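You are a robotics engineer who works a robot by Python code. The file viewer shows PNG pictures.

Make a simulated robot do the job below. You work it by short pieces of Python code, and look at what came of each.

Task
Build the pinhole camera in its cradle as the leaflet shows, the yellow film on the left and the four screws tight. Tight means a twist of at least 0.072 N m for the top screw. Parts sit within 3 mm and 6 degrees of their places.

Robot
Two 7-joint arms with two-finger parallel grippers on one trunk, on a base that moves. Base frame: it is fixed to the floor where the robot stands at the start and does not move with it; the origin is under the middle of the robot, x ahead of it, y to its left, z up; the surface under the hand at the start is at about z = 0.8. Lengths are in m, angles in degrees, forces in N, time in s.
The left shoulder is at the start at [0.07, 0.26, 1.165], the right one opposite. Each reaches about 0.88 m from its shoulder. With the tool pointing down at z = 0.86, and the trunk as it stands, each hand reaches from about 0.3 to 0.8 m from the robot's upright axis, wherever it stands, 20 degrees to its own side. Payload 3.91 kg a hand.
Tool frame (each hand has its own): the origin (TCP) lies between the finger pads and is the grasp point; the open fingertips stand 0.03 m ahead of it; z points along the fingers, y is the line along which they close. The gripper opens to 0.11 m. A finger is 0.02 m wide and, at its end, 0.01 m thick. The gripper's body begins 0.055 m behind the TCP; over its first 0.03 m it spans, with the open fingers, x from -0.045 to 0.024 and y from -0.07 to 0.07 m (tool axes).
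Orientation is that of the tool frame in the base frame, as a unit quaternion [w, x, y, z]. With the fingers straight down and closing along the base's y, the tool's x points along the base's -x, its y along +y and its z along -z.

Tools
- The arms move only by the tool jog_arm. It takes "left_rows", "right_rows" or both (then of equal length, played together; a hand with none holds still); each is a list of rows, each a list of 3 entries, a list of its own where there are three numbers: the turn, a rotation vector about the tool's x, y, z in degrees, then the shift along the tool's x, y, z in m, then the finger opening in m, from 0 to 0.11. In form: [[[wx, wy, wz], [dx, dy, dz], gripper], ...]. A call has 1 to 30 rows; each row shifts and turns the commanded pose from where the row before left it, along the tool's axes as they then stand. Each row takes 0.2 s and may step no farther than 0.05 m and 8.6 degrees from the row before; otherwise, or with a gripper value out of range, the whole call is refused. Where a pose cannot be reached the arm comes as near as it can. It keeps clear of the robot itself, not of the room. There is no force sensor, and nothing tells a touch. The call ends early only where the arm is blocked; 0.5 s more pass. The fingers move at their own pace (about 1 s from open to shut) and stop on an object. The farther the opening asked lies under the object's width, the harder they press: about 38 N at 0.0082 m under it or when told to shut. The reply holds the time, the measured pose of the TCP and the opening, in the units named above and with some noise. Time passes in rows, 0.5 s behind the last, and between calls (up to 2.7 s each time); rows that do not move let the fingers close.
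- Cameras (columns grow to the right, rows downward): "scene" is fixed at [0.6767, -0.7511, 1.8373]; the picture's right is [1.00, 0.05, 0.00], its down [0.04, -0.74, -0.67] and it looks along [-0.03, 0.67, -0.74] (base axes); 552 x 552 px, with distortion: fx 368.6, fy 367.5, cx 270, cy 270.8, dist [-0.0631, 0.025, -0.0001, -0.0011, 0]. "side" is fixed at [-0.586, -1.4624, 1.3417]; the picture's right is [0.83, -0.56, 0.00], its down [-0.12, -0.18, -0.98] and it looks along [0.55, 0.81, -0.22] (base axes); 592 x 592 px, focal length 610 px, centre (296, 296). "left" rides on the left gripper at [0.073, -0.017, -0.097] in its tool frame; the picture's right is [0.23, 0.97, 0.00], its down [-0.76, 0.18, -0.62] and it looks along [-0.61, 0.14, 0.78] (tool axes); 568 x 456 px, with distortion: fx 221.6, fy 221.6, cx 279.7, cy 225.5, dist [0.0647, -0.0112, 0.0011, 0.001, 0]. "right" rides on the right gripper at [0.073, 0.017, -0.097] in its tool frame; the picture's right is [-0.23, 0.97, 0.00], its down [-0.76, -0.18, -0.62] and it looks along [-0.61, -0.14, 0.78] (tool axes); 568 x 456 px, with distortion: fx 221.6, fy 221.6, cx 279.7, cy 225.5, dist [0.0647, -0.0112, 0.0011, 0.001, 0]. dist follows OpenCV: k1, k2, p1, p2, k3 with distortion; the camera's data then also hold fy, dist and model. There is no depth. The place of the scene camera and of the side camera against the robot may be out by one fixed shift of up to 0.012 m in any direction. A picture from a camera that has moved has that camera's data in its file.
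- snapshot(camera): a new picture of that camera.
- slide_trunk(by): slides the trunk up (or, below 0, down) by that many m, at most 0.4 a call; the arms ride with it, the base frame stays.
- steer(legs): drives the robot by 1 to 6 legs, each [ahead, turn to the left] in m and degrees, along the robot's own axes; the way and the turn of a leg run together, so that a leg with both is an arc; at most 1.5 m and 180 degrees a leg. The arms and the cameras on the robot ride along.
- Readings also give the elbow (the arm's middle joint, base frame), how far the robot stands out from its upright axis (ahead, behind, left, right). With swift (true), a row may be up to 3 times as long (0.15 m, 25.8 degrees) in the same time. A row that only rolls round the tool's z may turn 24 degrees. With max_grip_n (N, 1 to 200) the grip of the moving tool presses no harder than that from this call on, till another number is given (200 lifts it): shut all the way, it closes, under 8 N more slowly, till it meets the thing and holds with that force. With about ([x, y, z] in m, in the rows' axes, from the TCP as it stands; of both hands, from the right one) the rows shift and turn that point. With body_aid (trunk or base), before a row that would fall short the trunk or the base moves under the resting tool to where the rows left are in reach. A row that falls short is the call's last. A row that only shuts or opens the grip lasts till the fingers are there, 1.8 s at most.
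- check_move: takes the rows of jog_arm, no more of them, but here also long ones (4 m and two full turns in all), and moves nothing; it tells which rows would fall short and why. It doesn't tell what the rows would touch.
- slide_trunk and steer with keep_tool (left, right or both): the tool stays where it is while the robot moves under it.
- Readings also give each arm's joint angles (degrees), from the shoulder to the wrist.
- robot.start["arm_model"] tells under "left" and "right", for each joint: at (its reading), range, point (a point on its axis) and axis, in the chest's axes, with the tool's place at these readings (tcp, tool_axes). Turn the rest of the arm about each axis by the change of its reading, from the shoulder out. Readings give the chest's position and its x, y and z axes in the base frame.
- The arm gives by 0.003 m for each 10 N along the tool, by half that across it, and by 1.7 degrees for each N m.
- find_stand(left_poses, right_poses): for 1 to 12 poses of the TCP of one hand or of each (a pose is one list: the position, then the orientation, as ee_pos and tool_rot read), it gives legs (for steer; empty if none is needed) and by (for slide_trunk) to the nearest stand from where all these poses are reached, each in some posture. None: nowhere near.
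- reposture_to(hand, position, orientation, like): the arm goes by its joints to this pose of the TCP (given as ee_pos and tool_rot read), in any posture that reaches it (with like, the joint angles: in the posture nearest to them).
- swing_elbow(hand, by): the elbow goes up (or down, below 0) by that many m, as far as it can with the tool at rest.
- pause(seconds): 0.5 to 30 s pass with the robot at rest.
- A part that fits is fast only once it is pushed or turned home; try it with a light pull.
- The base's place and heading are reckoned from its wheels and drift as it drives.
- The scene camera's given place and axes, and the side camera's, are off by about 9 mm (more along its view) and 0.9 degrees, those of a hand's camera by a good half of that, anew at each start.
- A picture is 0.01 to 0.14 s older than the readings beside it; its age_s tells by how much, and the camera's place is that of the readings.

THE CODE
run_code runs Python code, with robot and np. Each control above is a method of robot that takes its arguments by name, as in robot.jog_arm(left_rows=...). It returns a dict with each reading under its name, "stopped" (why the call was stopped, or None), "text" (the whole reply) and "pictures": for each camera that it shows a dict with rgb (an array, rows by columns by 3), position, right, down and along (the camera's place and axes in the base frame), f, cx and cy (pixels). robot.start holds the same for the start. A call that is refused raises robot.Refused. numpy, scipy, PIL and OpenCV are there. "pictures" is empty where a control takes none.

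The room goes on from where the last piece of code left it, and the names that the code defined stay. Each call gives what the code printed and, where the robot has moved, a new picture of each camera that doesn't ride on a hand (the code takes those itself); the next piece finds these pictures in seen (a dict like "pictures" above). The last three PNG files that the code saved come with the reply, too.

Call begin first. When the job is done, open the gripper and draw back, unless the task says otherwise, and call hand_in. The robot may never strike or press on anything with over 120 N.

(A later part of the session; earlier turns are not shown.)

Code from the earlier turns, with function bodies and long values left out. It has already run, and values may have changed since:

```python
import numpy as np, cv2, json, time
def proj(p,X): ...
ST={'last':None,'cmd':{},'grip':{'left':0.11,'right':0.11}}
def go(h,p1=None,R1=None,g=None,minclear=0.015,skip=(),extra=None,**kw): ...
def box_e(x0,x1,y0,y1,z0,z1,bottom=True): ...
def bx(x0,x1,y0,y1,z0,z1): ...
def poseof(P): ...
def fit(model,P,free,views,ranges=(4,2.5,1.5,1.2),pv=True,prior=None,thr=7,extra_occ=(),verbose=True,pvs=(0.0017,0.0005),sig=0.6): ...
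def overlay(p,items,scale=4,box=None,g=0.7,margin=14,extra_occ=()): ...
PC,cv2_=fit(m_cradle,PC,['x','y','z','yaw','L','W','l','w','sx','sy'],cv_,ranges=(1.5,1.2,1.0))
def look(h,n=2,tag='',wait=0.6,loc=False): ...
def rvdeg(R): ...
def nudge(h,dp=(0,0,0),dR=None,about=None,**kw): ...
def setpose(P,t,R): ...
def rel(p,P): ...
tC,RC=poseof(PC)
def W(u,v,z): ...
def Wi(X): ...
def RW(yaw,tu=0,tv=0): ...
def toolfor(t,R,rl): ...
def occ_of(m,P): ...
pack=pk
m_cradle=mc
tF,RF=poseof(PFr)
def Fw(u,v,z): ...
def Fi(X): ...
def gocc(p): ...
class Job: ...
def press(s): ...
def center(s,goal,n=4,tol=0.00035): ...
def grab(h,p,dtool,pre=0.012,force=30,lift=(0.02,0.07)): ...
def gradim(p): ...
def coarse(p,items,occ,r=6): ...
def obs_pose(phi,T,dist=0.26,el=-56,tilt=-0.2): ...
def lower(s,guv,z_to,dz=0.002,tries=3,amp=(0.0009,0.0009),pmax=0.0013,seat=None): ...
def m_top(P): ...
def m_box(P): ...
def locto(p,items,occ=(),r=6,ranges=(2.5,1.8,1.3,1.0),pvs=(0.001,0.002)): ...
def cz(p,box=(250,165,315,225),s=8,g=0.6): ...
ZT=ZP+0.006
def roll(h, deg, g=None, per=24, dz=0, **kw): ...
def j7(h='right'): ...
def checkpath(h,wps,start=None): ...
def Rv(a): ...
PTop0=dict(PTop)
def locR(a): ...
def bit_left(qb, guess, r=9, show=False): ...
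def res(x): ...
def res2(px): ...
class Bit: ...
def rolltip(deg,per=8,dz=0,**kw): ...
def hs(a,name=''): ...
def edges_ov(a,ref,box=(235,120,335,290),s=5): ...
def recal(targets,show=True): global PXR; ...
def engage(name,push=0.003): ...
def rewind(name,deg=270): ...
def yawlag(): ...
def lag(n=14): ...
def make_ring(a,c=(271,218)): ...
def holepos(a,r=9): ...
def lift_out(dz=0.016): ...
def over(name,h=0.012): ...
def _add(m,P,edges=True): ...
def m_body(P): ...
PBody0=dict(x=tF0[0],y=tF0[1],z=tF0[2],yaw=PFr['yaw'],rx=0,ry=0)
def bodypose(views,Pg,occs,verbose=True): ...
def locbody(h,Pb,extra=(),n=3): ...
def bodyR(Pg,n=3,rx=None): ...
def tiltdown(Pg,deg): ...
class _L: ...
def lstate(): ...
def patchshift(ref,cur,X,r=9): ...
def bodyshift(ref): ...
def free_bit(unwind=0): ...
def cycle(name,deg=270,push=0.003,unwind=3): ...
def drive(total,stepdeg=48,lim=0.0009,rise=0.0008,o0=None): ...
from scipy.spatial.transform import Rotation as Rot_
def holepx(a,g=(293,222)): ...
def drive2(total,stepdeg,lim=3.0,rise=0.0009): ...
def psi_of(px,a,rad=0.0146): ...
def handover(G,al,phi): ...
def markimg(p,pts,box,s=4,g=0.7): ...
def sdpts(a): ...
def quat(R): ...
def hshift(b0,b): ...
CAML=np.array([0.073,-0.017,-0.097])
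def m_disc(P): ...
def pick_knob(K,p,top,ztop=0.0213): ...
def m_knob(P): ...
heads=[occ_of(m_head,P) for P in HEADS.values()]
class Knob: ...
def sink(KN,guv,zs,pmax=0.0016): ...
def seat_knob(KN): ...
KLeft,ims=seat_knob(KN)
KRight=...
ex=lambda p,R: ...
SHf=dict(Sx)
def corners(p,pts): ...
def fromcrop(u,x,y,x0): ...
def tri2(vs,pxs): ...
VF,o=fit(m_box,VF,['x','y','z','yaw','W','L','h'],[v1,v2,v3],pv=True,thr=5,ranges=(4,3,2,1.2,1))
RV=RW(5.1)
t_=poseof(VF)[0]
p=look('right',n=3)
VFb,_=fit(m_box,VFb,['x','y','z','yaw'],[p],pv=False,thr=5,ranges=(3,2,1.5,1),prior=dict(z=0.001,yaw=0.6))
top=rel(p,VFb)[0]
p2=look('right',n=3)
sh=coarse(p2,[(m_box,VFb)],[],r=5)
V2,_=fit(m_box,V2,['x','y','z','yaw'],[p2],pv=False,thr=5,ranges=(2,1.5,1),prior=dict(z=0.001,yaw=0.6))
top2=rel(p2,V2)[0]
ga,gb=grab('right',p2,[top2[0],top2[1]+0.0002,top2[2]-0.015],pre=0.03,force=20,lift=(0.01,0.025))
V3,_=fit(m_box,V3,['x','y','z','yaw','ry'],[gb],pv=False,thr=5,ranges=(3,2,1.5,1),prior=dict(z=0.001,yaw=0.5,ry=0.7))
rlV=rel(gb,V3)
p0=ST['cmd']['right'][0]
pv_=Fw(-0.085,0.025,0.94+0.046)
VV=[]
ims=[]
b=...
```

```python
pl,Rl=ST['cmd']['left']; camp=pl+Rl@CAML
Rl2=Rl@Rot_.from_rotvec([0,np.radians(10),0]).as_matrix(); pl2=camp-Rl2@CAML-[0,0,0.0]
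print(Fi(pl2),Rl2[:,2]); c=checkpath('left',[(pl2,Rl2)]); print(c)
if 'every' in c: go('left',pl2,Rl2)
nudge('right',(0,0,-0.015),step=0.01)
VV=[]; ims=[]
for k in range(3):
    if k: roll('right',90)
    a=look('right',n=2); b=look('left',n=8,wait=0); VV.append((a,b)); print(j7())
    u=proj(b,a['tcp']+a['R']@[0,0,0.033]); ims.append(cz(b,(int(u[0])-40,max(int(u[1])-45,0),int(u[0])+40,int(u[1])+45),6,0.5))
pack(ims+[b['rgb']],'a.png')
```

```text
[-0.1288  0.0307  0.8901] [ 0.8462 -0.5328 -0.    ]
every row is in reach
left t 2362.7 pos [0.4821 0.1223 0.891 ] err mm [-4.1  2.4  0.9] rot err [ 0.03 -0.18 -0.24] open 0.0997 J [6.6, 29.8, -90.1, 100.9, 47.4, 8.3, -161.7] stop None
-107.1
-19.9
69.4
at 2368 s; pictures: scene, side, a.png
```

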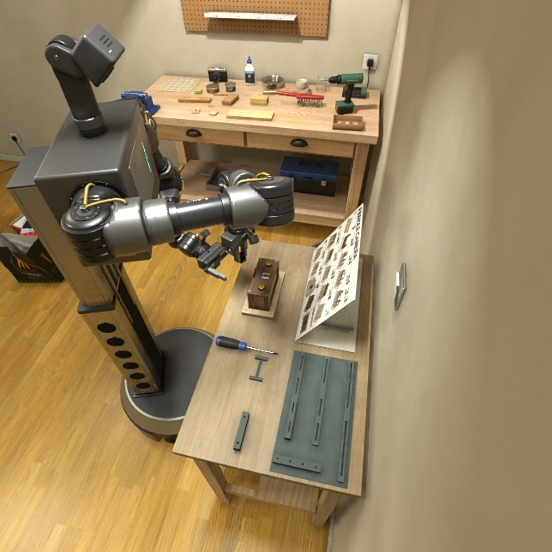

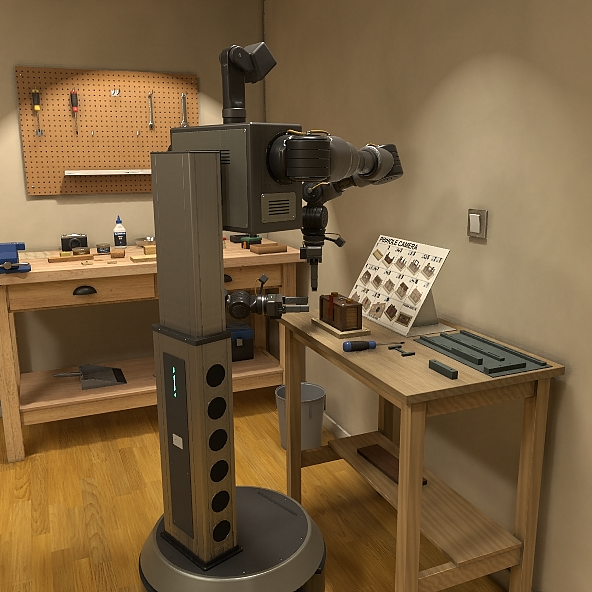

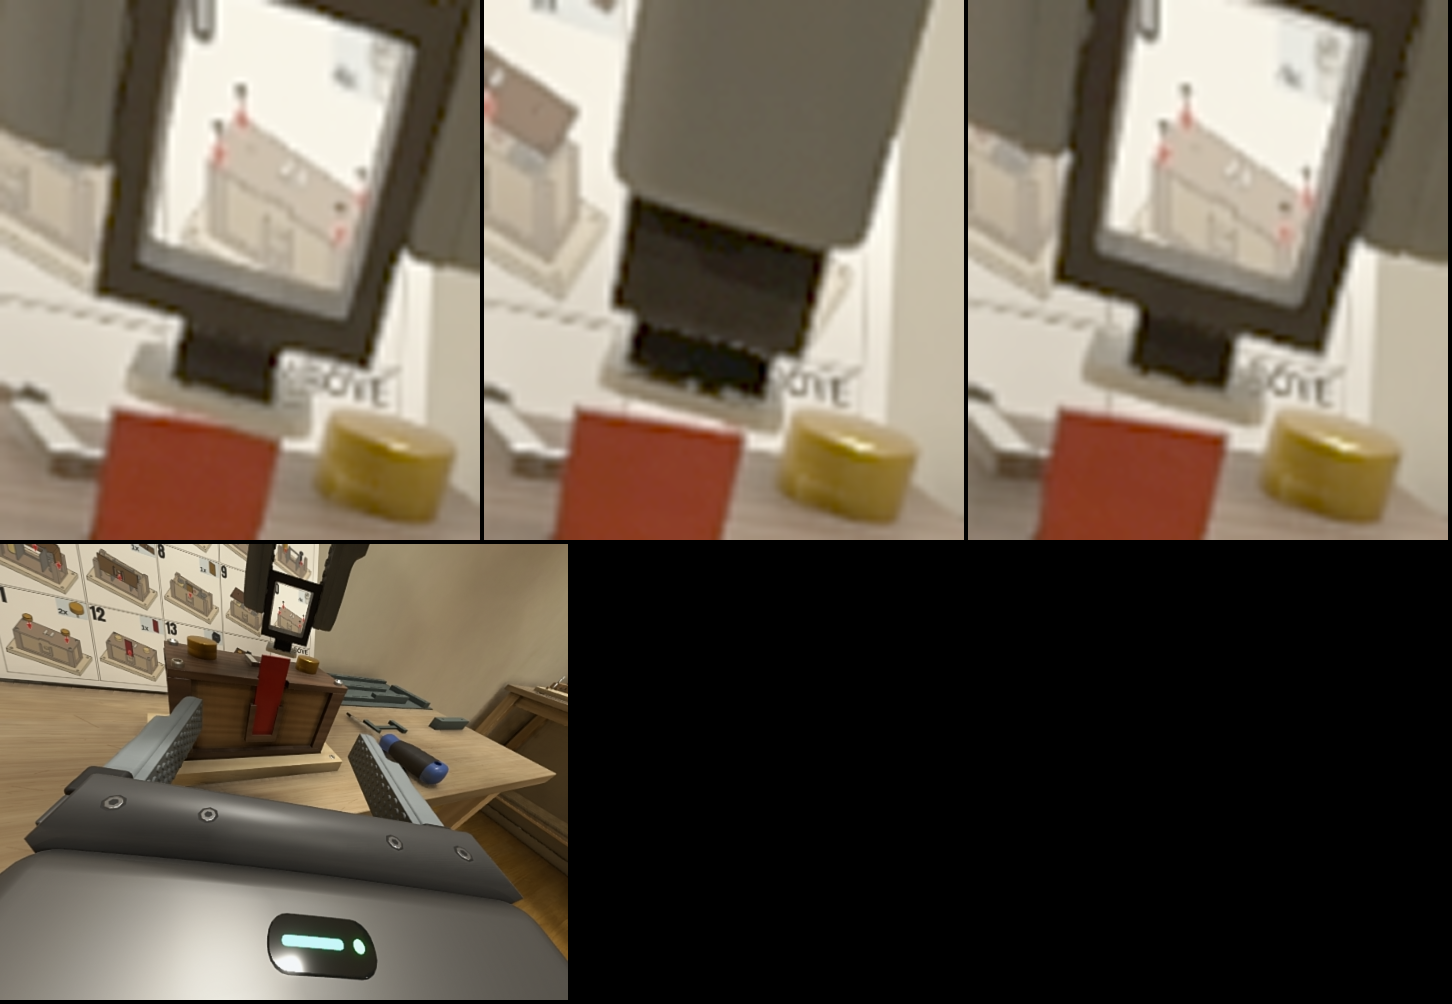

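```python
def m_vf(P):
    a,b,h=P['W']/2,P['L']/2,P['h']; an,bn=P['Wn']/2,P['Ln']/2; af,bf=P['Wf']/2,P['Lf']/2; H=P['H']; z1=-H+P['tf']
    E=box_e(-a,a,-b,b,-h,0)+box_e(-af,af,-bf,bf,-H,z1)+[e for e in box_e(-an,an,-bn,bn,z1,-h)]
    return E,[bx(-a,a,-b,b,-h,0),bx(-an,an,-bn,bn,z1,-h),bx(-af,af,-bf,bf,-H,z1)]
V4=dict(V3,Wn=0.014,Ln=0.010,Wf=0.018,Lf=0.018,tf=0.002,H=0.0325)
ims=[]; fits=[]
for k,(a,b) in enumerate(VV):
    gradim(b); P=setpose(V4,a['tcp']+a['R']@rlV[0],a['R']@rlV[1]); oc=[gocc(a)]
    sh=coarse(b,[(m_vf,P)],oc,r=9); P=setpose(P,poseof(P)[0]+sh,poseof(P)[1])
    fr=['x','y','z','H','tf']+(['Wn','Wf'] if k==1 else ['Ln','Lf'])
    P,_=fit(m_vf,P,fr,[b],pv=False,thr=4,ranges=(3,2,1.5,1),extra_occ=oc,prior=dict(x=0.0015,y=0.0015,z=0.003,tf=0.0004)); fits.append(P)
    ims.append(overlay(b,[(m_vf,P)],7,margin=6,extra_occ=oc))
pack(ims,'a.png'); print({k:round(float(v)*1000,2) for k,v in PTop0.items() if k not in('x','y','yaw','rx','ry')})
```

```text
fit n [137] med px 0.164
  x=528.21(0.34)  y=106.91(0.25)  z=963.12(0.03)  H=33.07(0.15)  tf=2.23(0.14)  Ln=9.69(0.25)  Lf=17.53(0.36)
fit n [88] med px 0.199
  x=529.39(0.99)  y=105.02(0.71)  z=963.29(0.21)  H=32.57(0.14)  tf=1.81(0.12)  Wn=13.83(0.30)  Wf=17.76(0.38)
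fit n [182] med px 0.149
  x=530.99(0.43)  y=104.73(0.34)  z=960.58(0.03)  H=31.54(0.17)  tf=1.86(0.14)  Ln=9.82(0.35)  Lf=19.28(0.51)
{'z': 894.58, 'L': 168.3, 'W': 72.93, 't': 6.0, 'nw': 29.29, 'nd': 6.66, 'hx': 28.42, 'hy': 76.03, 'hr': 3.15, 'kx': 6.24, 'ky': 54.25, 'kr': 3.14, 's0': -3.97, 's1': 20.3, 'so': 12.08, 'si': 6.19, 'st': 1.78, 'sh': 4.16, 'bot': 0.0, 'holes': 0.0}
at 2368 s; pictures: a.png
```

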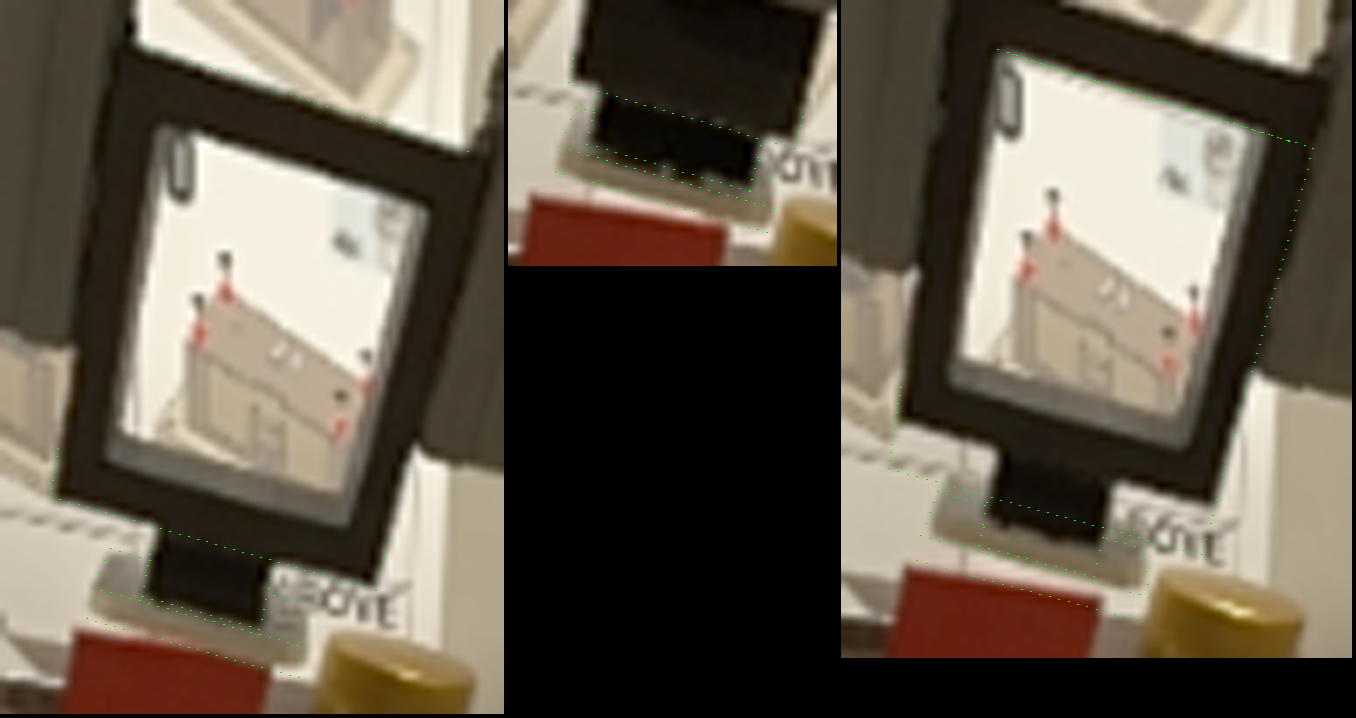

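```python
V5=dict(V4,H=0.0328,h=0.0258,Wn=0.0139,Ln=0.0098,Wf=0.0179,Lf=0.0179,tf=0.002)
nudge('right',(0,0,0.035),step=0.02)
roll('right',-204.5+0); print(j7())
tt,Rt=toolfor(Fw(0.034,0.0,ZT+0.008+V5['H']),RF,rlV); tt=tt-RF@np.array([0.0015,-0.003,0.003])
print(rvdeg(ST['cmd']['right'][1].T@Rt), checkpath('right',[([tt[0],tt[1],1.0],Rt),(tt,Rt)]))
go('right',[tt[0],tt[1],1.0],Rt,quiet=True); go('right',tt,Rt,step=0.015,skip=('frame',))
OBSV=obs_pose(52,Fw(0.005,0.0,0.895),0.25,-86)
p_,R_=OBSV; print('tips',Fi(p_+R_@[0,0.055,0.03]).round(3),Fi(p_+R_@[0,-0.055,0.03]).round(3),'cam',Fi(p_+R_@CAML).round(3))
go('left',*OBSV)
JV=Job('right',m_vf,V5,rlV,RF.copy()); JV.pt=np.array([0,0,-V5['H']]); JV.meas()
JV.observe(['x','y','z','yaw','rx','ry'],extra=[],prior=dict(x=0.001,y=0.001,z=0.001,yaw=0.4,rx=0.4,ry=0.6),ranges=(3,2,1.2),name='a.png',thr=4,scale=7)
```

```text
-127.9
[ 0.1361 -0.4778  0.199 ] every row is in reach
right t 2373.8 pos [0.6404 0.0633 0.9512] err mm [ 0.1 -1.1  4.5] rot err [ 0.05 -0.11 -0.04] open 0.0253 J [98.3, -1.6, -132.2, 99.1, -47.2, 1.6, -150.7] stop None
tips [-0.127  0.024  0.879] [-0.06   0.111  0.879] cam [-0.179  0.156  0.961]
left t 2375.4 pos [0.5049 0.1731 0.8797] err mm [-2.7  0.6 -1.7] rot err [ 0.21 -0.1   0.17] open 0.0997 J [19.2, 40.9, -93.0, 100.9, 31.5, 12.9, -149.7] stop None
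 pt [ 34.81   0.67 903.61] rot [-0.09 -0.34 -0.06] vis-cmd [ 2.03 -2.25  4.02]
fit n [100, 82] med px 0.232
  x=641.72(0.13)  y=61.36(0.23)  z=936.20(0.10)  yaw=-10.28(0.34)  rx=-0.07(0.33)  ry=-0.41(0.28)
refit pt [ 34.85   0.54 903.4 ] rot [-0.07 -0.41 -0.09] in tool [ 0.26 -0.41 14.51]
at 2376 s; pictures: scene, side, a.png
```

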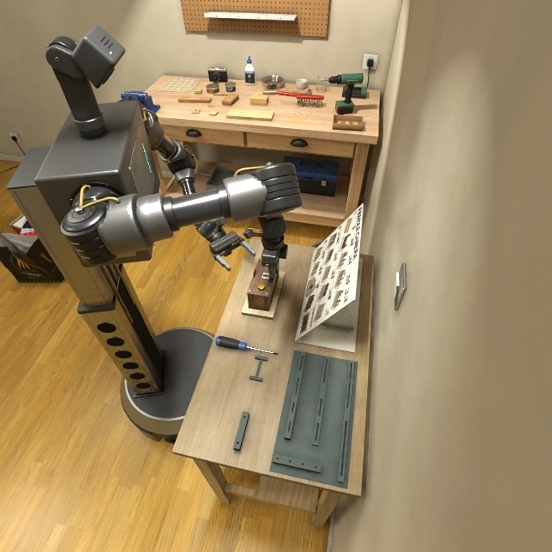

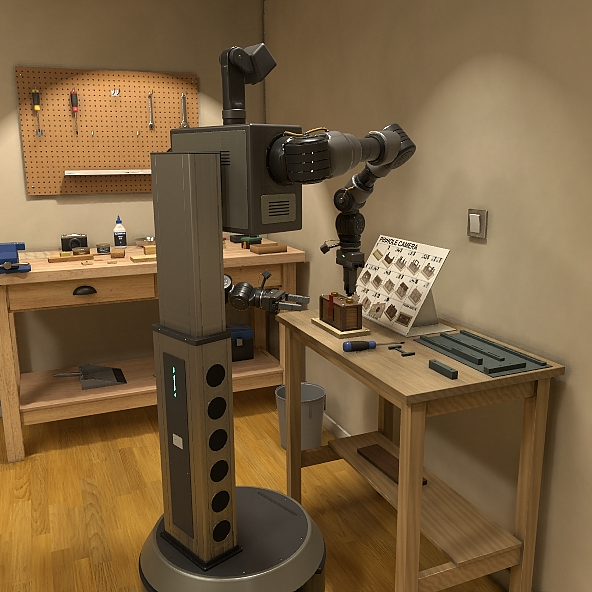

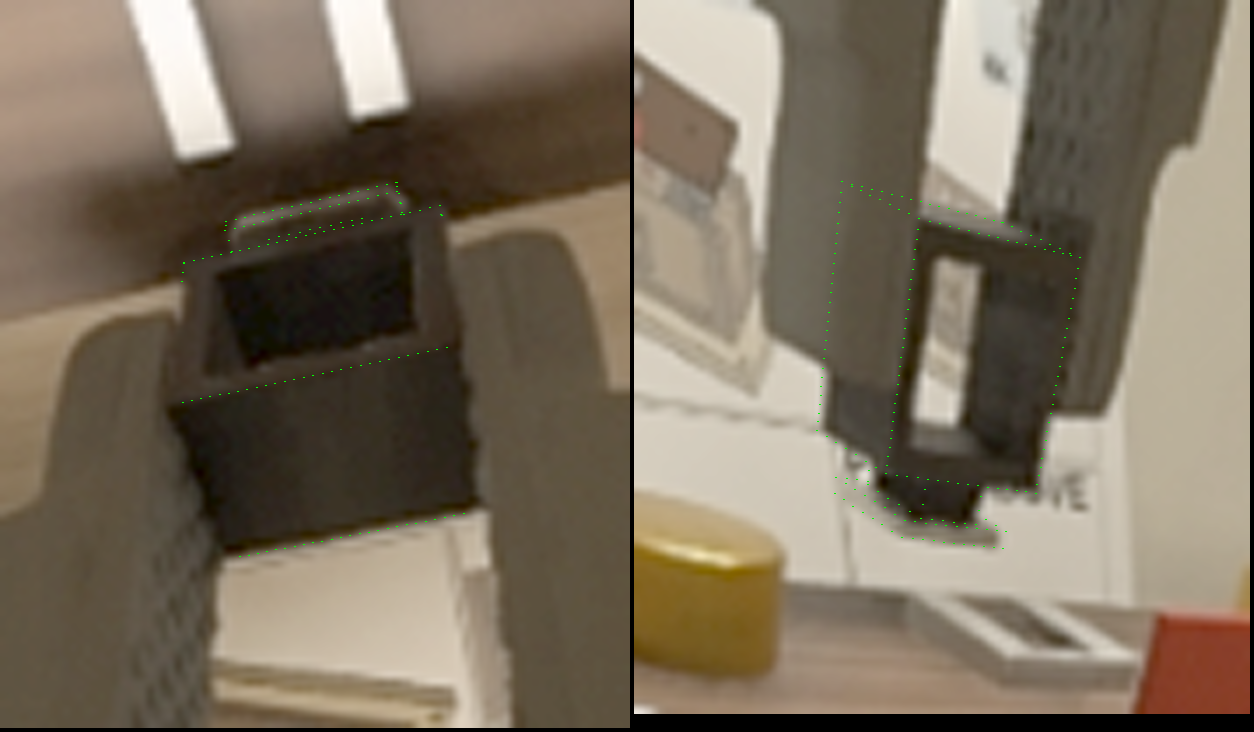

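```python
center(JV,np.array([0.0325,0.0,0.8975]),5)
r=lower(JV,np.array([0.0325,0.0]),0.8915,dz=0.001,tries=0,pmax=0.0009,seat=0.8965); print(r)
JV.observe(['x','y','z'],extra=[],prior=dict(x=0.0007,y=0.0007,z=0.0007),ranges=(2,1.2),name='a.png',thr=4,scale=7)
print(press(JV))
```

```text
pt [ 32.82   0.12 898.15] rot [-0.15  0.17 -0.02] vis-cmd [ 2.49 -2.    4.67]
 pt [ 32.03   0.04 896.88] rot [-0.16  0.19 -0.03] vis-cmd [ 2.04 -1.96  4.05]
 pt [ 32.37  -0.82 896.68] rot [-0.23  0.17 -0.11] vis-cmd [ 2.11 -2.74  3.53]
 pt [ 32.35  -0.81 896.72] rot [-0.14  0.18  0.  ] vis-cmd [ 2.07 -3.11  3.31]
 pt [ 32.52  -0.67 897.58] rot [-0.18  0.19 -0.07] vis-cmd [ 2.1  -3.24  3.71]
  z cmd 896.6 pt [ 31.49   0.33 897.29] rot [-0.15  0.19 -0.02] press 0.71
  z cmd 895.8 pt [ 31.89  -0.61 896.03] rot [-0.21  0.21 -0.09] press 0.23
  z cmd 894.8 pt [ 31.63   0.47 894.9 ] rot [-0.11  0.18  0.03] press 0.11
  z cmd 893.8 pt [ 31.85   0.08 894.67] rot [-0.08  0.19  0.02] press 0.88
  z cmd 893.2 pt [ 31.99   0.03 894.53] rot [-0.21  0.27 -0.11] press 1.36
seated
fit n [94, 58] med px 0.228
  x=638.87(0.11)  y=61.39(0.21)  z=927.67(0.10)
refit pt [ 31.65  -0.01 894.87] rot [-0.21  0.27 -0.11] in tool [ 0.59 -0.46 14.17]
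0.0013569112236394196
at 2385 s; pictures: scene, side, a.png
```

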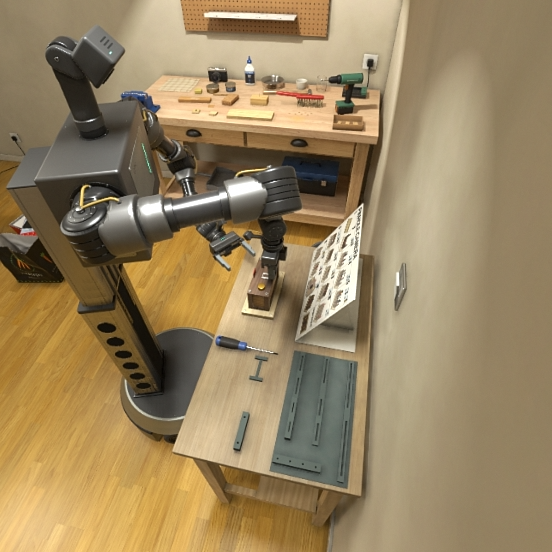

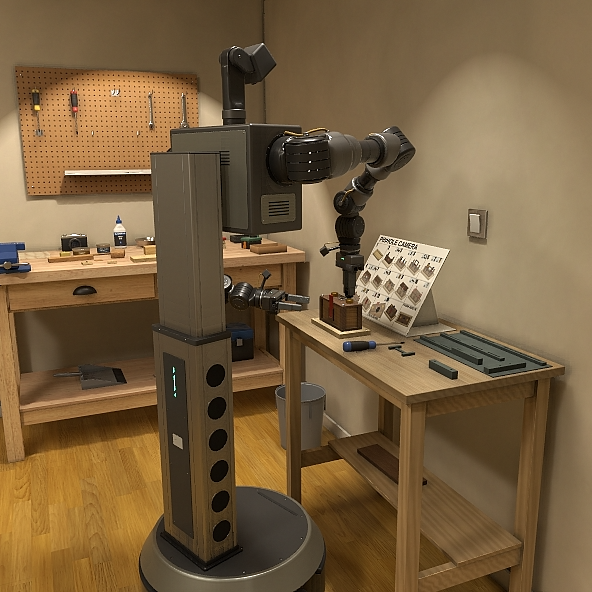

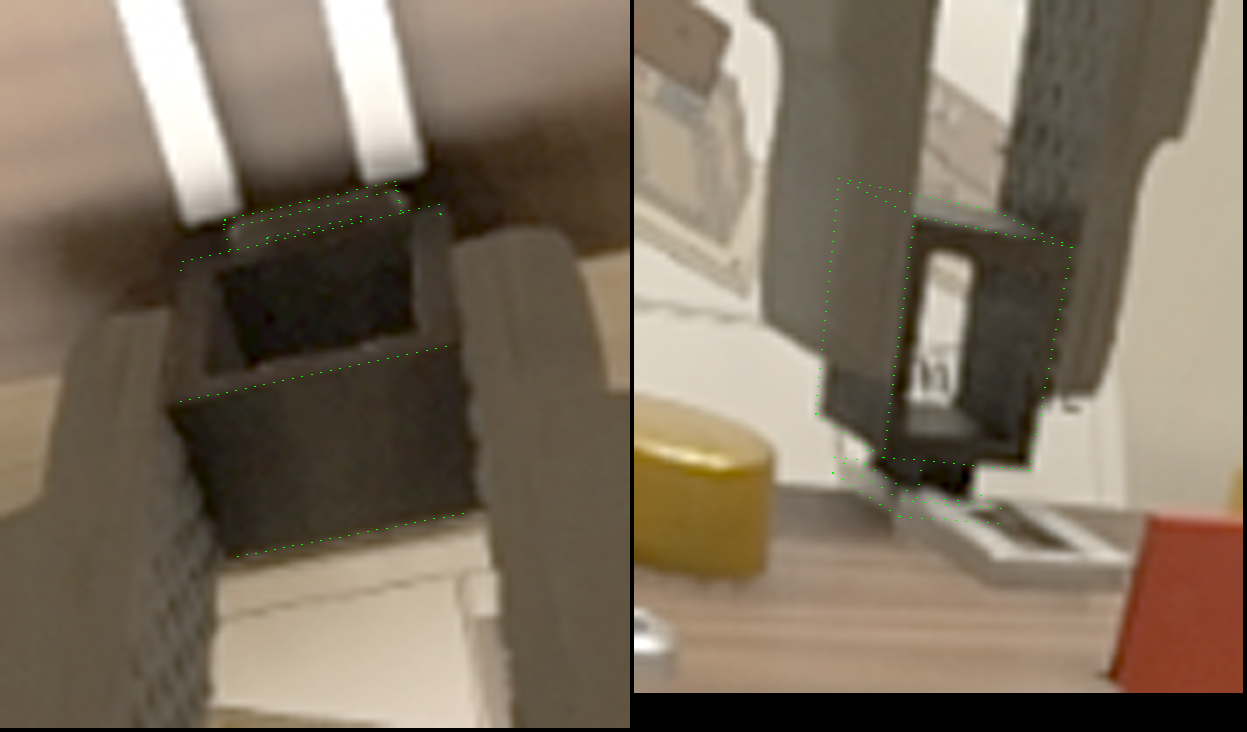

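```python
nudge('right',(0,0,0.0007),step=0.001); JV.meas()
bref=look('left',n=3,wait=0)
marks=[Fw(-0.0285,0.0763,0.897),Fw(-0.033,0.013,0.911),Fw(0.0062,0.0542,0.906)]
def rock(): 
    cur=look('left',n=2,wait=0); return np.array([patchshift(bref,cur,X) for X in marks])
def slide(n,du=0.002,lagmax=0.0016):
    for k in range(n):
        u0=JV.e[0]; dv=-JV.e[1]*0.5*(abs(JV.e[1])>0.0004)
        nudge('right',RF@np.array([-du,dv,0]),step=0.001); JV.meas(show=False); s=rock()
        lag=JV.off[0]-lag0 if np.ndim(JV.off)==1 else None
        cm=cmdpt(); lag=(JV.e-cm)-lag0
        print('pt',(JV.e*1000).round(2),'rot',JV.r.round(2),'lag',(lag*1000).round(2),'body px',s.round(1).tolist())
        if lag[0]>lagmax or np.abs(s).max()>1.6: return 'stop'
    return 'ok'
def cmdpt():
    p,R=ST['cmd']['right']; return Fi(p+R@(JV.rl[0]+JV.rl[1]@JV.pt))
lag0=JV.e-cmdpt(); print(lag0*1000, JV.off)
def slide(n,du=0.002,lagmax=0.0016):
    for k in range(n):
        dv=-JV.e[1]*0.5*(abs(JV.e[1])>0.0004)
        nudge('right',RF@np.array([-du,dv,0]),step=0.001); JV.meas(show=False); s=rock(); lag=(JV.e-cmdpt())-lag0
        print('pt',(JV.e*1000).round(2),'rot',JV.r.round(2),'lag',(lag*1000).round(2),'body px',s.round(1).tolist())
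        if lag[0]>lagmax or np.abs(s).max()>1.6: return 'stop'
    return 'ok'
r=slide(4); print(r)
JV.observe(['x','y','z'],extra=[],prior=dict(x=0.0005,y=0.0005,z=0.0005),ranges=(2,1.2),name='a.png',thr=4,scale=7)
```

```text
pt [ 31.66  -0.01 894.86] rot [-0.22  0.27 -0.12] vis-cmd [ 1.66 -2.88  4.16]
[ 1.7171 -3.1361  4.165 ] (array([ 0.0011, -0.0031,  0.0042]),)
pt [ 30.38  -0.33 894.86] rot [-0.21  0.19 -0.13] lag [ 0.72 -0.32 -0.  ] body px [[0.0, 0.0], [0.0, 0.0], [0.0, 0.0]]
pt [ 27.84  -0.03 894.96] rot [-0.22  0.09 -0.03] lag [ 0.18 -0.03  0.1 ] body px [[0.0, 0.0], [0.0, 0.0], [0.0, 0.0]]
pt [ 26.28  -0.21 895.  ] rot [-0.21  0.04 -0.01] lag [ 0.61 -0.2   0.14] body px [[0.0, 0.0], [0.0, 0.0], [0.0, 0.0]]
pt [ 24.34   0.42 895.01] rot [-0.22  0.03  0.02] lag [0.67 0.43 0.15] body px [[0.0, 0.0], [0.0, 0.0], [0.0, 0.0]]
ok
fit n [76, 48] med px 0.191
  x=631.88(0.11)  y=62.93(0.24)  z=927.65(0.12)
refit pt [ 24.64   0.26 894.85] rot [-0.22  0.03  0.02] in tool [ 0.29 -0.62 14.33]
at 2391 s; pictures: scene, side, a.png
```

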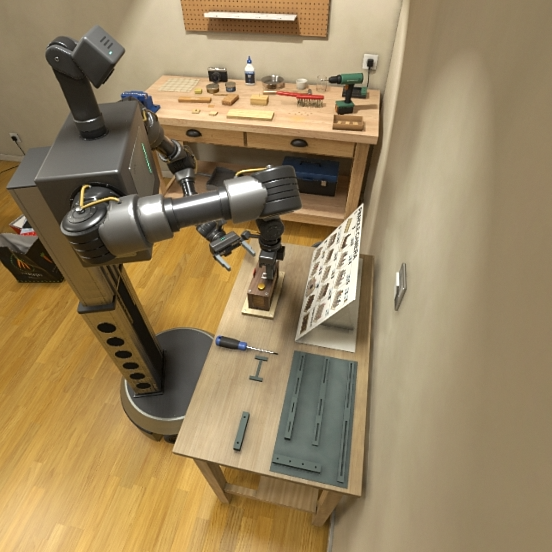

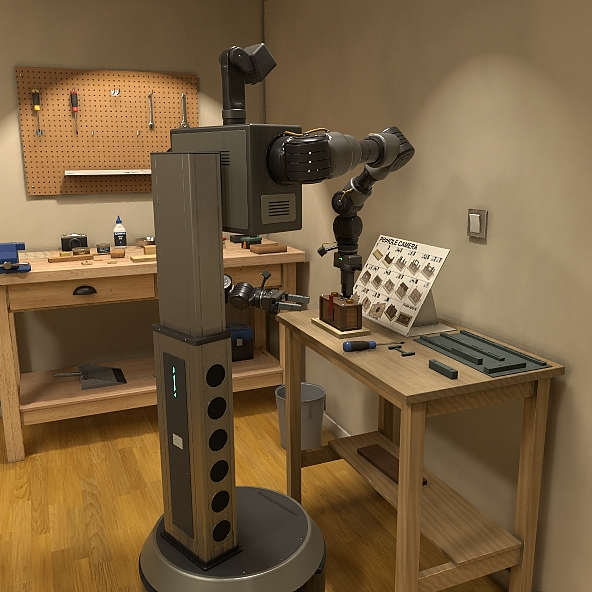

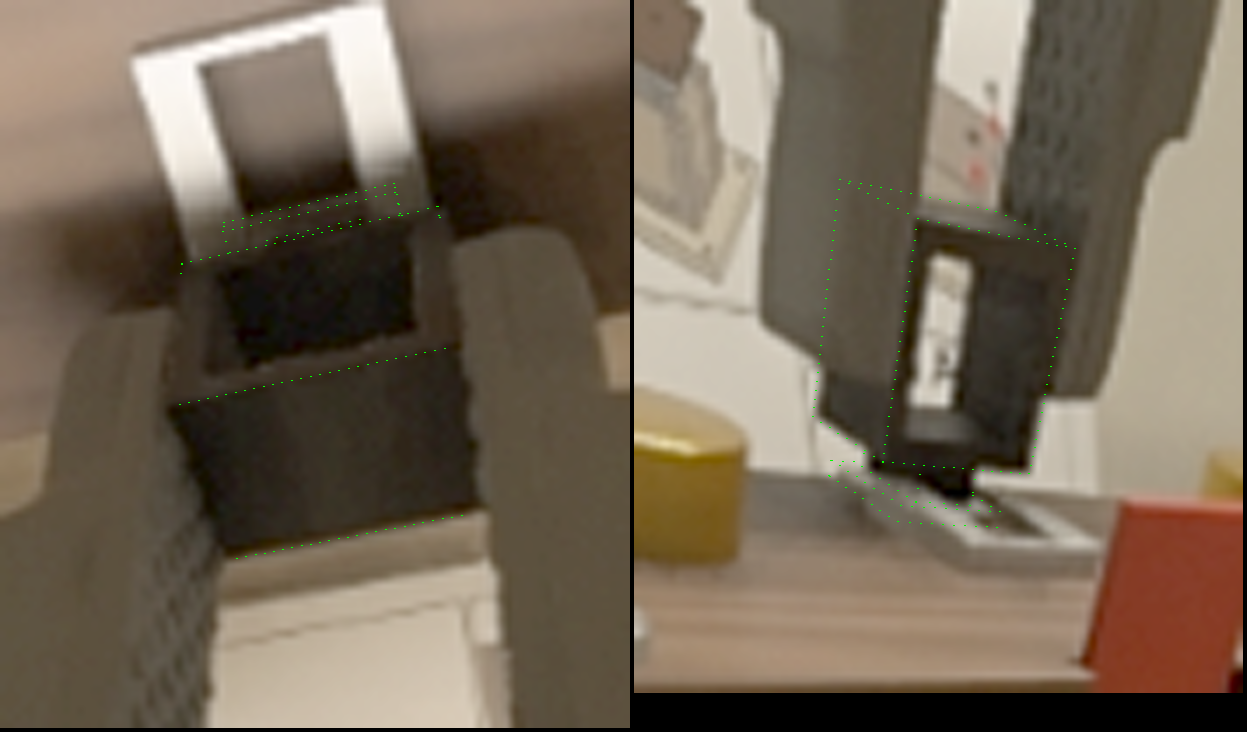

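```python
lag0=JV.e-cmdpt()-np.array([0.0005,0,0])
r=slide(7); print(r)
if r=='ok':
    r=slide(7,du=0.001,lagmax=0.0014); print(r)
JV.observe(['x','y','z'],extra=[],prior=dict(x=0.0005,y=0.0005,z=0.0005),ranges=(2,1.2),name='a.png',thr=4,scale=7)
```

```text
pt [ 22.78   0.15 894.85] rot [-0.27  0.    0.01] lag [ 0.63 -0.1  -0.  ] body px [[0.0, 0.0], [0.0, 0.0], [0.0, 0.0]]
pt [ 20.25   0.01 894.81] rot [-0.27 -0.02 -0.01] lag [ 0.1  -0.25 -0.04] body px [[0.0, 0.0], [0.0, 0.2], [0.0, 0.0]]
pt [ 17.88   0.28 894.85] rot [-0.27 -0.02 -0.  ] lag [-0.26  0.03  0.  ] body px [[0.0, 0.0], [0.2, 0.2], [0.0, 0.0]]
pt [ 16.08   0.37 894.86] rot [-0.27 -0.07  0.01] lag [-0.06  0.11  0.  ] body px [[0.0, 0.0], [0.5, 0.2], [0.0, 0.0]]
pt [ 13.77   0.1  894.83] rot [-0.28 -0.04  0.02] lag [-0.38 -0.15 -0.02] body px [[0.0, 0.0], [0.5, 0.2], [0.2, 0.0]]
pt [ 12.1    0.01 894.84] rot [-0.37 -0.08 -0.02] lag [-0.05 -0.25 -0.02] body px [[0.0, 0.0], [0.8, 0.2], [0.5, 0.0]]
pt [  9.76  -0.36 894.73] rot [-0.42  0.21 -0.26] lag [-0.38 -0.62 -0.12] body px [[1.0, 1.0], [3.5, 1.0], [-0.5, -0.2]]
stop
fit n [68, 36] med px 0.174
  x=617.20(0.12)  y=65.00(0.26)  z=927.68(0.13)
refit pt [  9.72  -0.41 894.88] rot [-0.42  0.21 -0.26] in tool [ 0.33 -0.68 14.18]
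at 2399 s; pictures: scene, side, a.png
```

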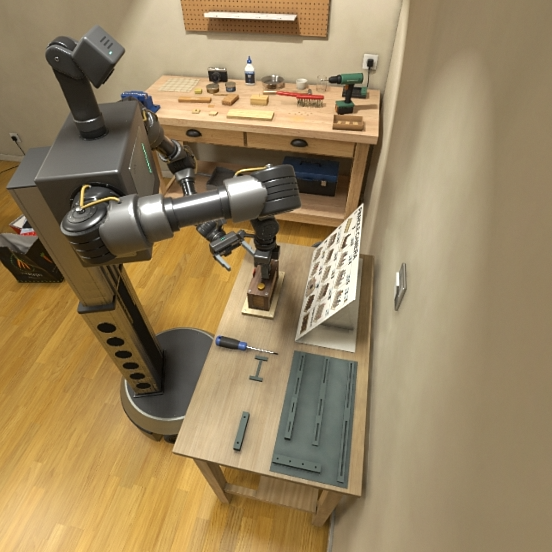

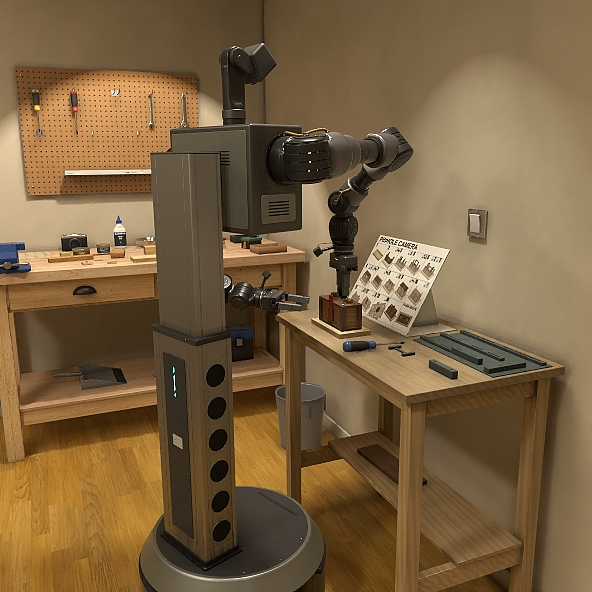

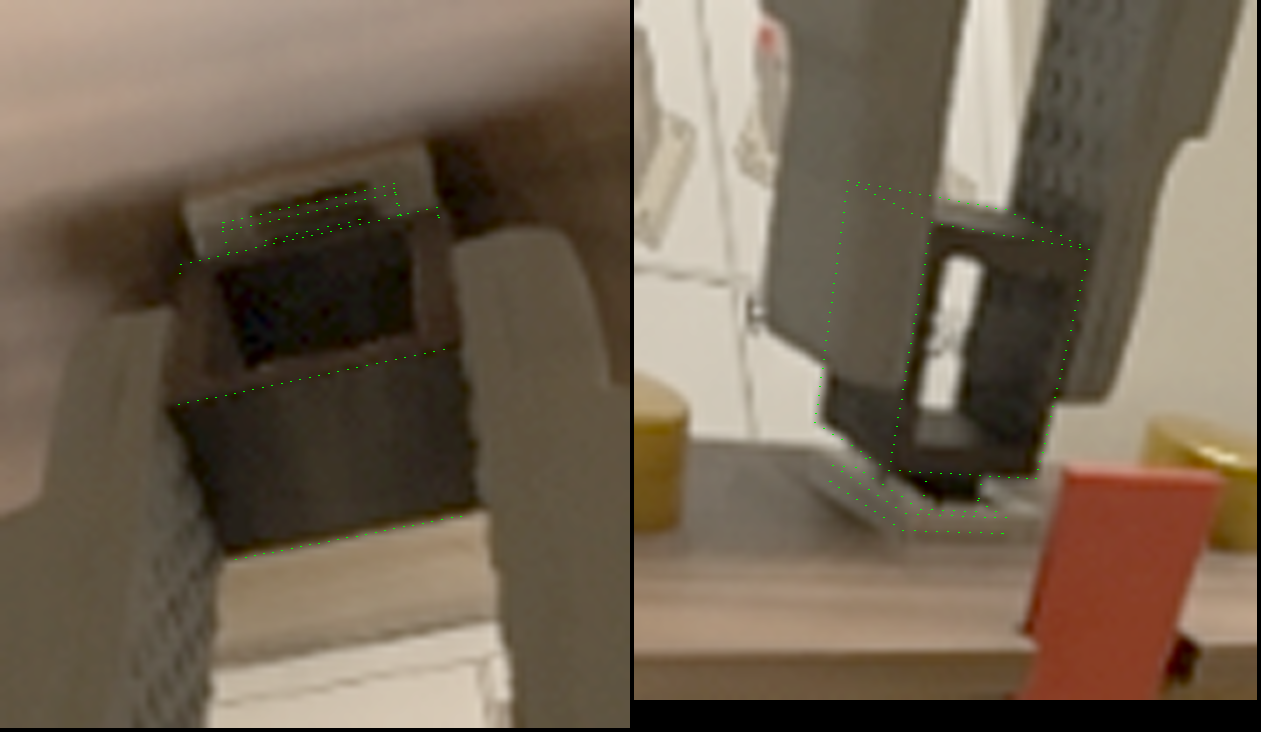

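```python
cur=look('left',n=4,wait=0.5); a=look('right',n=3,wait=0)
ocs=[occ_of(m_disc,KLeft),occ_of(m_disc,KRight),occ_of(m_box,SHf),occ_of(m_vf,JV.Pm)]
Pb_a,qs=bodypose([bref],PBody0,[ocs+[gocc(a)]])
Pb_b,qs=bodypose([cur],PBody0,[ocs+[gocc(a)]])
dif=np.clip(128+3*(cur['rgb'].astype(float)-bref['rgb'].astype(float)),0,255).astype(np.uint8); pd=dict(cur); pd['rgb']=dif
pack([cz(bref,(170,50,380,250),3),cz(cur,(170,50,380,250),3),cz(pd,(170,50,380,250),3,1.0)],'a.png')
```

```text
fit n [617] med px 0.198
  x=608.57(0.18)  y=65.72(0.18)  z=803.15(0.09)  yaw=-10.60(0.08)  rx=0.06(0.05)  ry=0.08(0.09)
body vs cradle [  1.23  -0.57 803.15] rot [ 0.06  0.08 -0.4 ]
   FL [-34.5  83.8 803.3]   BL [ 38.2  83.3 803.2]   FR [-35.7 -84.4 803.1]   BR [ 37. -85. 803.]
fit n [623] med px 0.208
  x=607.55(0.17)  y=66.09(0.17)  z=803.11(0.09)  yaw=-10.37(0.08)  rx=0.09(0.05)  ry=0.08(0.08)
body vs cradle [  0.16  -0.39 803.11] rot [ 0.09  0.08 -0.17]
   FL [-35.9  83.9 803.3]   BL [ 36.8  83.6 803.2]   FR [-36.5 -84.4 803. ]   BR [ 36.3 -84.6 802.9]
at 2400 s; pictures: scene, side, a.png
```

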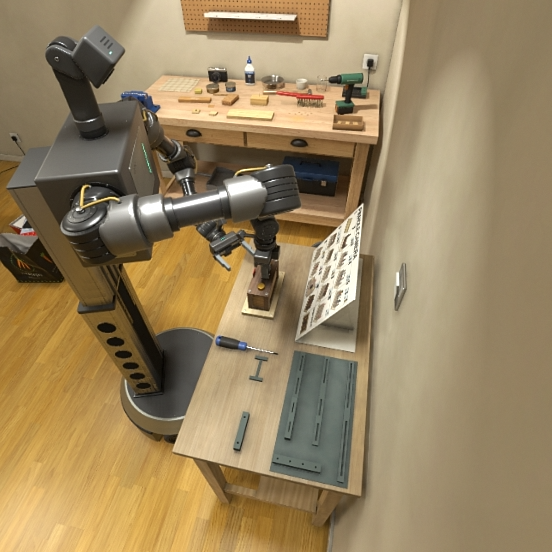

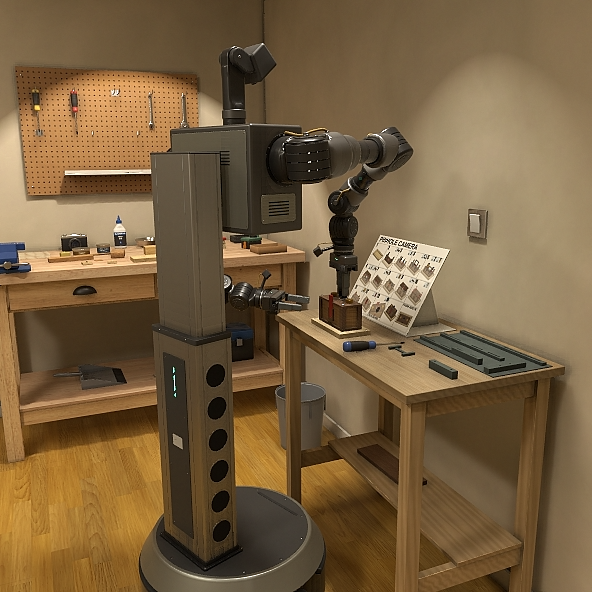

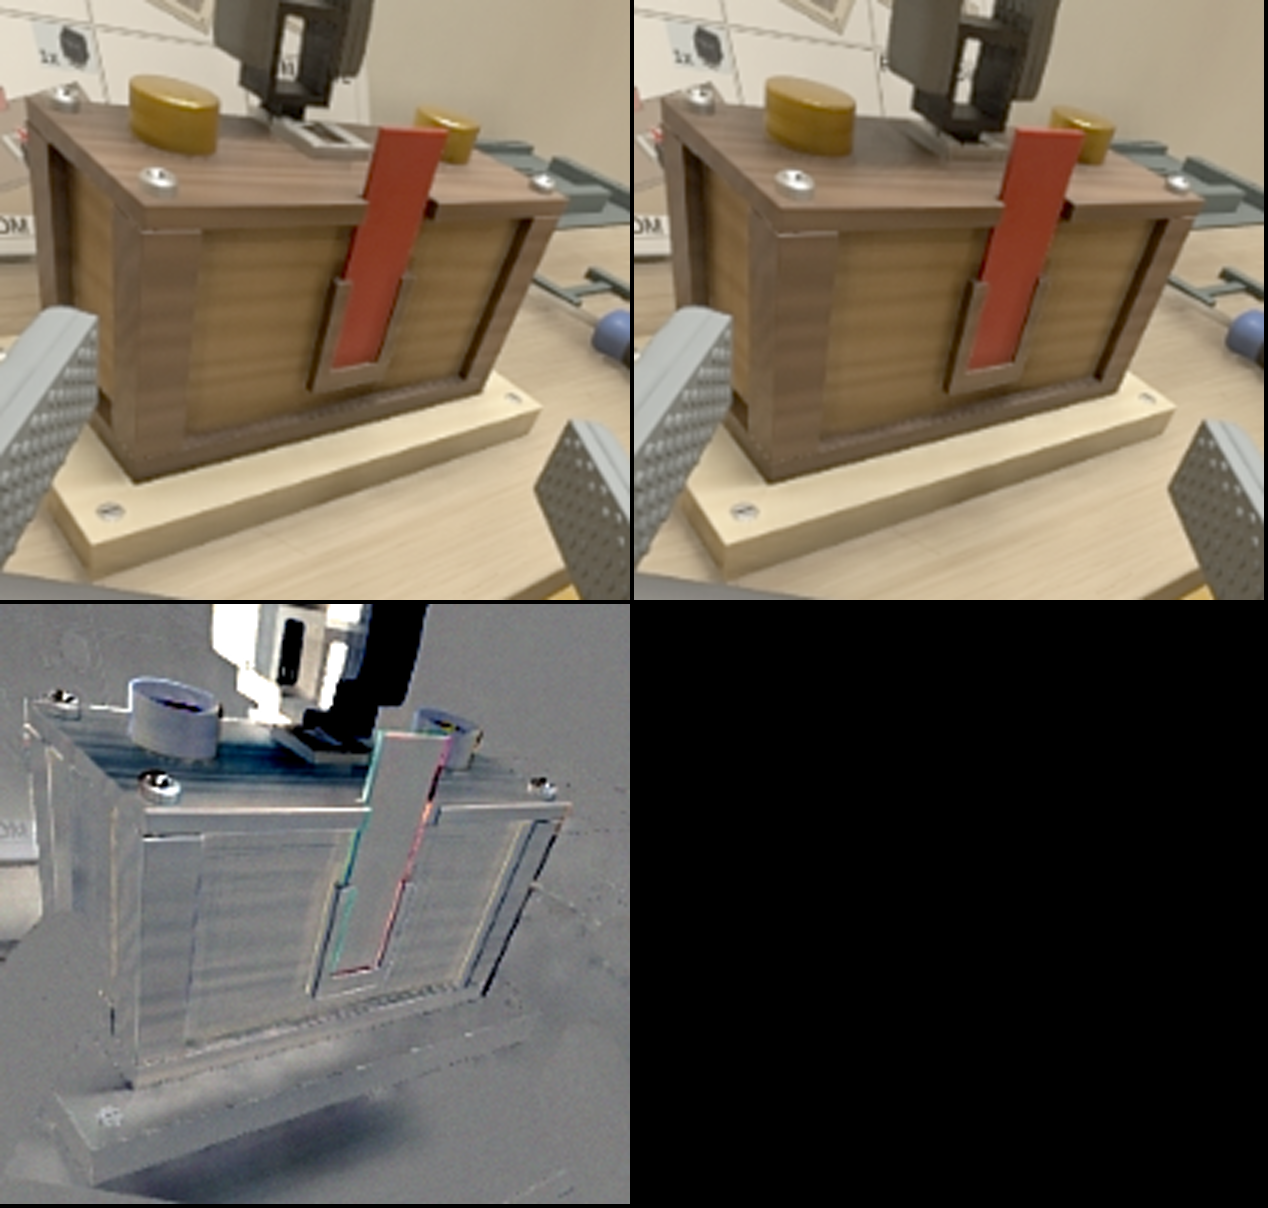

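```python
def vfstate(show=True):
    b=look('left',n=3,wait=0.5); a=look('right',n=3,wait=0)
    Pm=setpose(JV.P,a['tcp']+a['R']@JV.rl[0],a['R']@JV.rl[1])
    oc=[occ_of(m_disc,KLeft),occ_of(m_disc,KRight),occ_of(m_box,SHf)]+heads
    qa=locto(a,[(m_top,PTop0)],oc+[occ_of(m_vf,Pm)],r=10,ranges=(3,2,1.5,1.2,1.0),pvs=(0.003,0.005))
    Pm=setpose(JV.P,qa['tcp']+qa['R']@JV.rl[0],qa['R']@JV.rl[1]); e=Fi(poseof(Pm)[0]+poseof(Pm)[1]@JV.pt)
    qc=locto(b,[(m_cradle,PC)],[occ_of(m_body,PBody0)]+oc+[gocc(qa)],r=8,pvs=(0.003,0.004))
    P,_=fit(m_body,PBody0,['x','y','z','yaw','rx','ry'],[qc],pv=False,ranges=(5,3,2,1.5,1),extra_occ=oc+[gocc(qa),occ_of(m_vf,Pm)],verbose=False); t,R=poseof(P)
    print('foot',(e*1000).round(2),'rot',rvdeg(RF.T@poseof(Pm)[1]).round(2),'cmd',(cmdpt()*1000).round(1),'| body',(Wi(t)*1000).round(2),(rvdeg(R@RC.T)@RC).round(2))
    return e,Wi(t),rvdeg(R@RC.T)@RC,qa,b,Pm
s=vfstate(); ims=[cz(s[3],(255,150,310,200),9,0.5)]
for k in range(5):
    e0=s[0]; nudge('right',RF@np.array([-0.001,0,0]),step=0.001); s=vfstate(); ims.append(cz(s[3],(255,150,310,200),9,0.5))
    if s[2][1]<-0.45 or s[0][0]<0.0066: break
pack(ims,'a.png')
```

```text
foot [  9.61  -0.81 894.95] rot [ 0.23  0.35 -0.06] cmd [  8.2   2.9 890.7] | body [  0.18  -0.41 803.13] [ 0.08  0.05 -0.18]
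foot [  9.53  -0.79 894.97] rot [ 0.23  0.29 -0.07] cmd [  7.2   2.9 890.7] | body [  0.15  -0.41 803.14] [ 0.08  0.07 -0.18]
foot [  8.45  -0.71 894.97] rot [ 0.21  0.31 -0.09] cmd [  6.2   2.9 890.7] | body [  0.21  -0.39 803.17] [ 0.08  0.01 -0.17]
foot [  7.04  -1.02 896.26] rot [-0.23  0.54 -0.16] cmd [  5.2   2.9 890.7] | body [  0.11  -0.39 802.97] [ 0.12  0.18 -0.18]
foot [  6.92  -0.68 894.99] rot [ 0.17 -0.04 -0.13] cmd [  4.2   2.9 890.7] | body [  0.12  -0.35 803.14] [ 0.1   0.04 -0.14]
foot [  6.92  -0.71 894.99] rot [ 0.19 -0.03 -0.13] cmd [  3.2   2.9 890.7] | body [  0.1   -0.35 803.21] [ 0.08  0.   -0.12]
at 2405 s; pictures: scene, side, a.png
```

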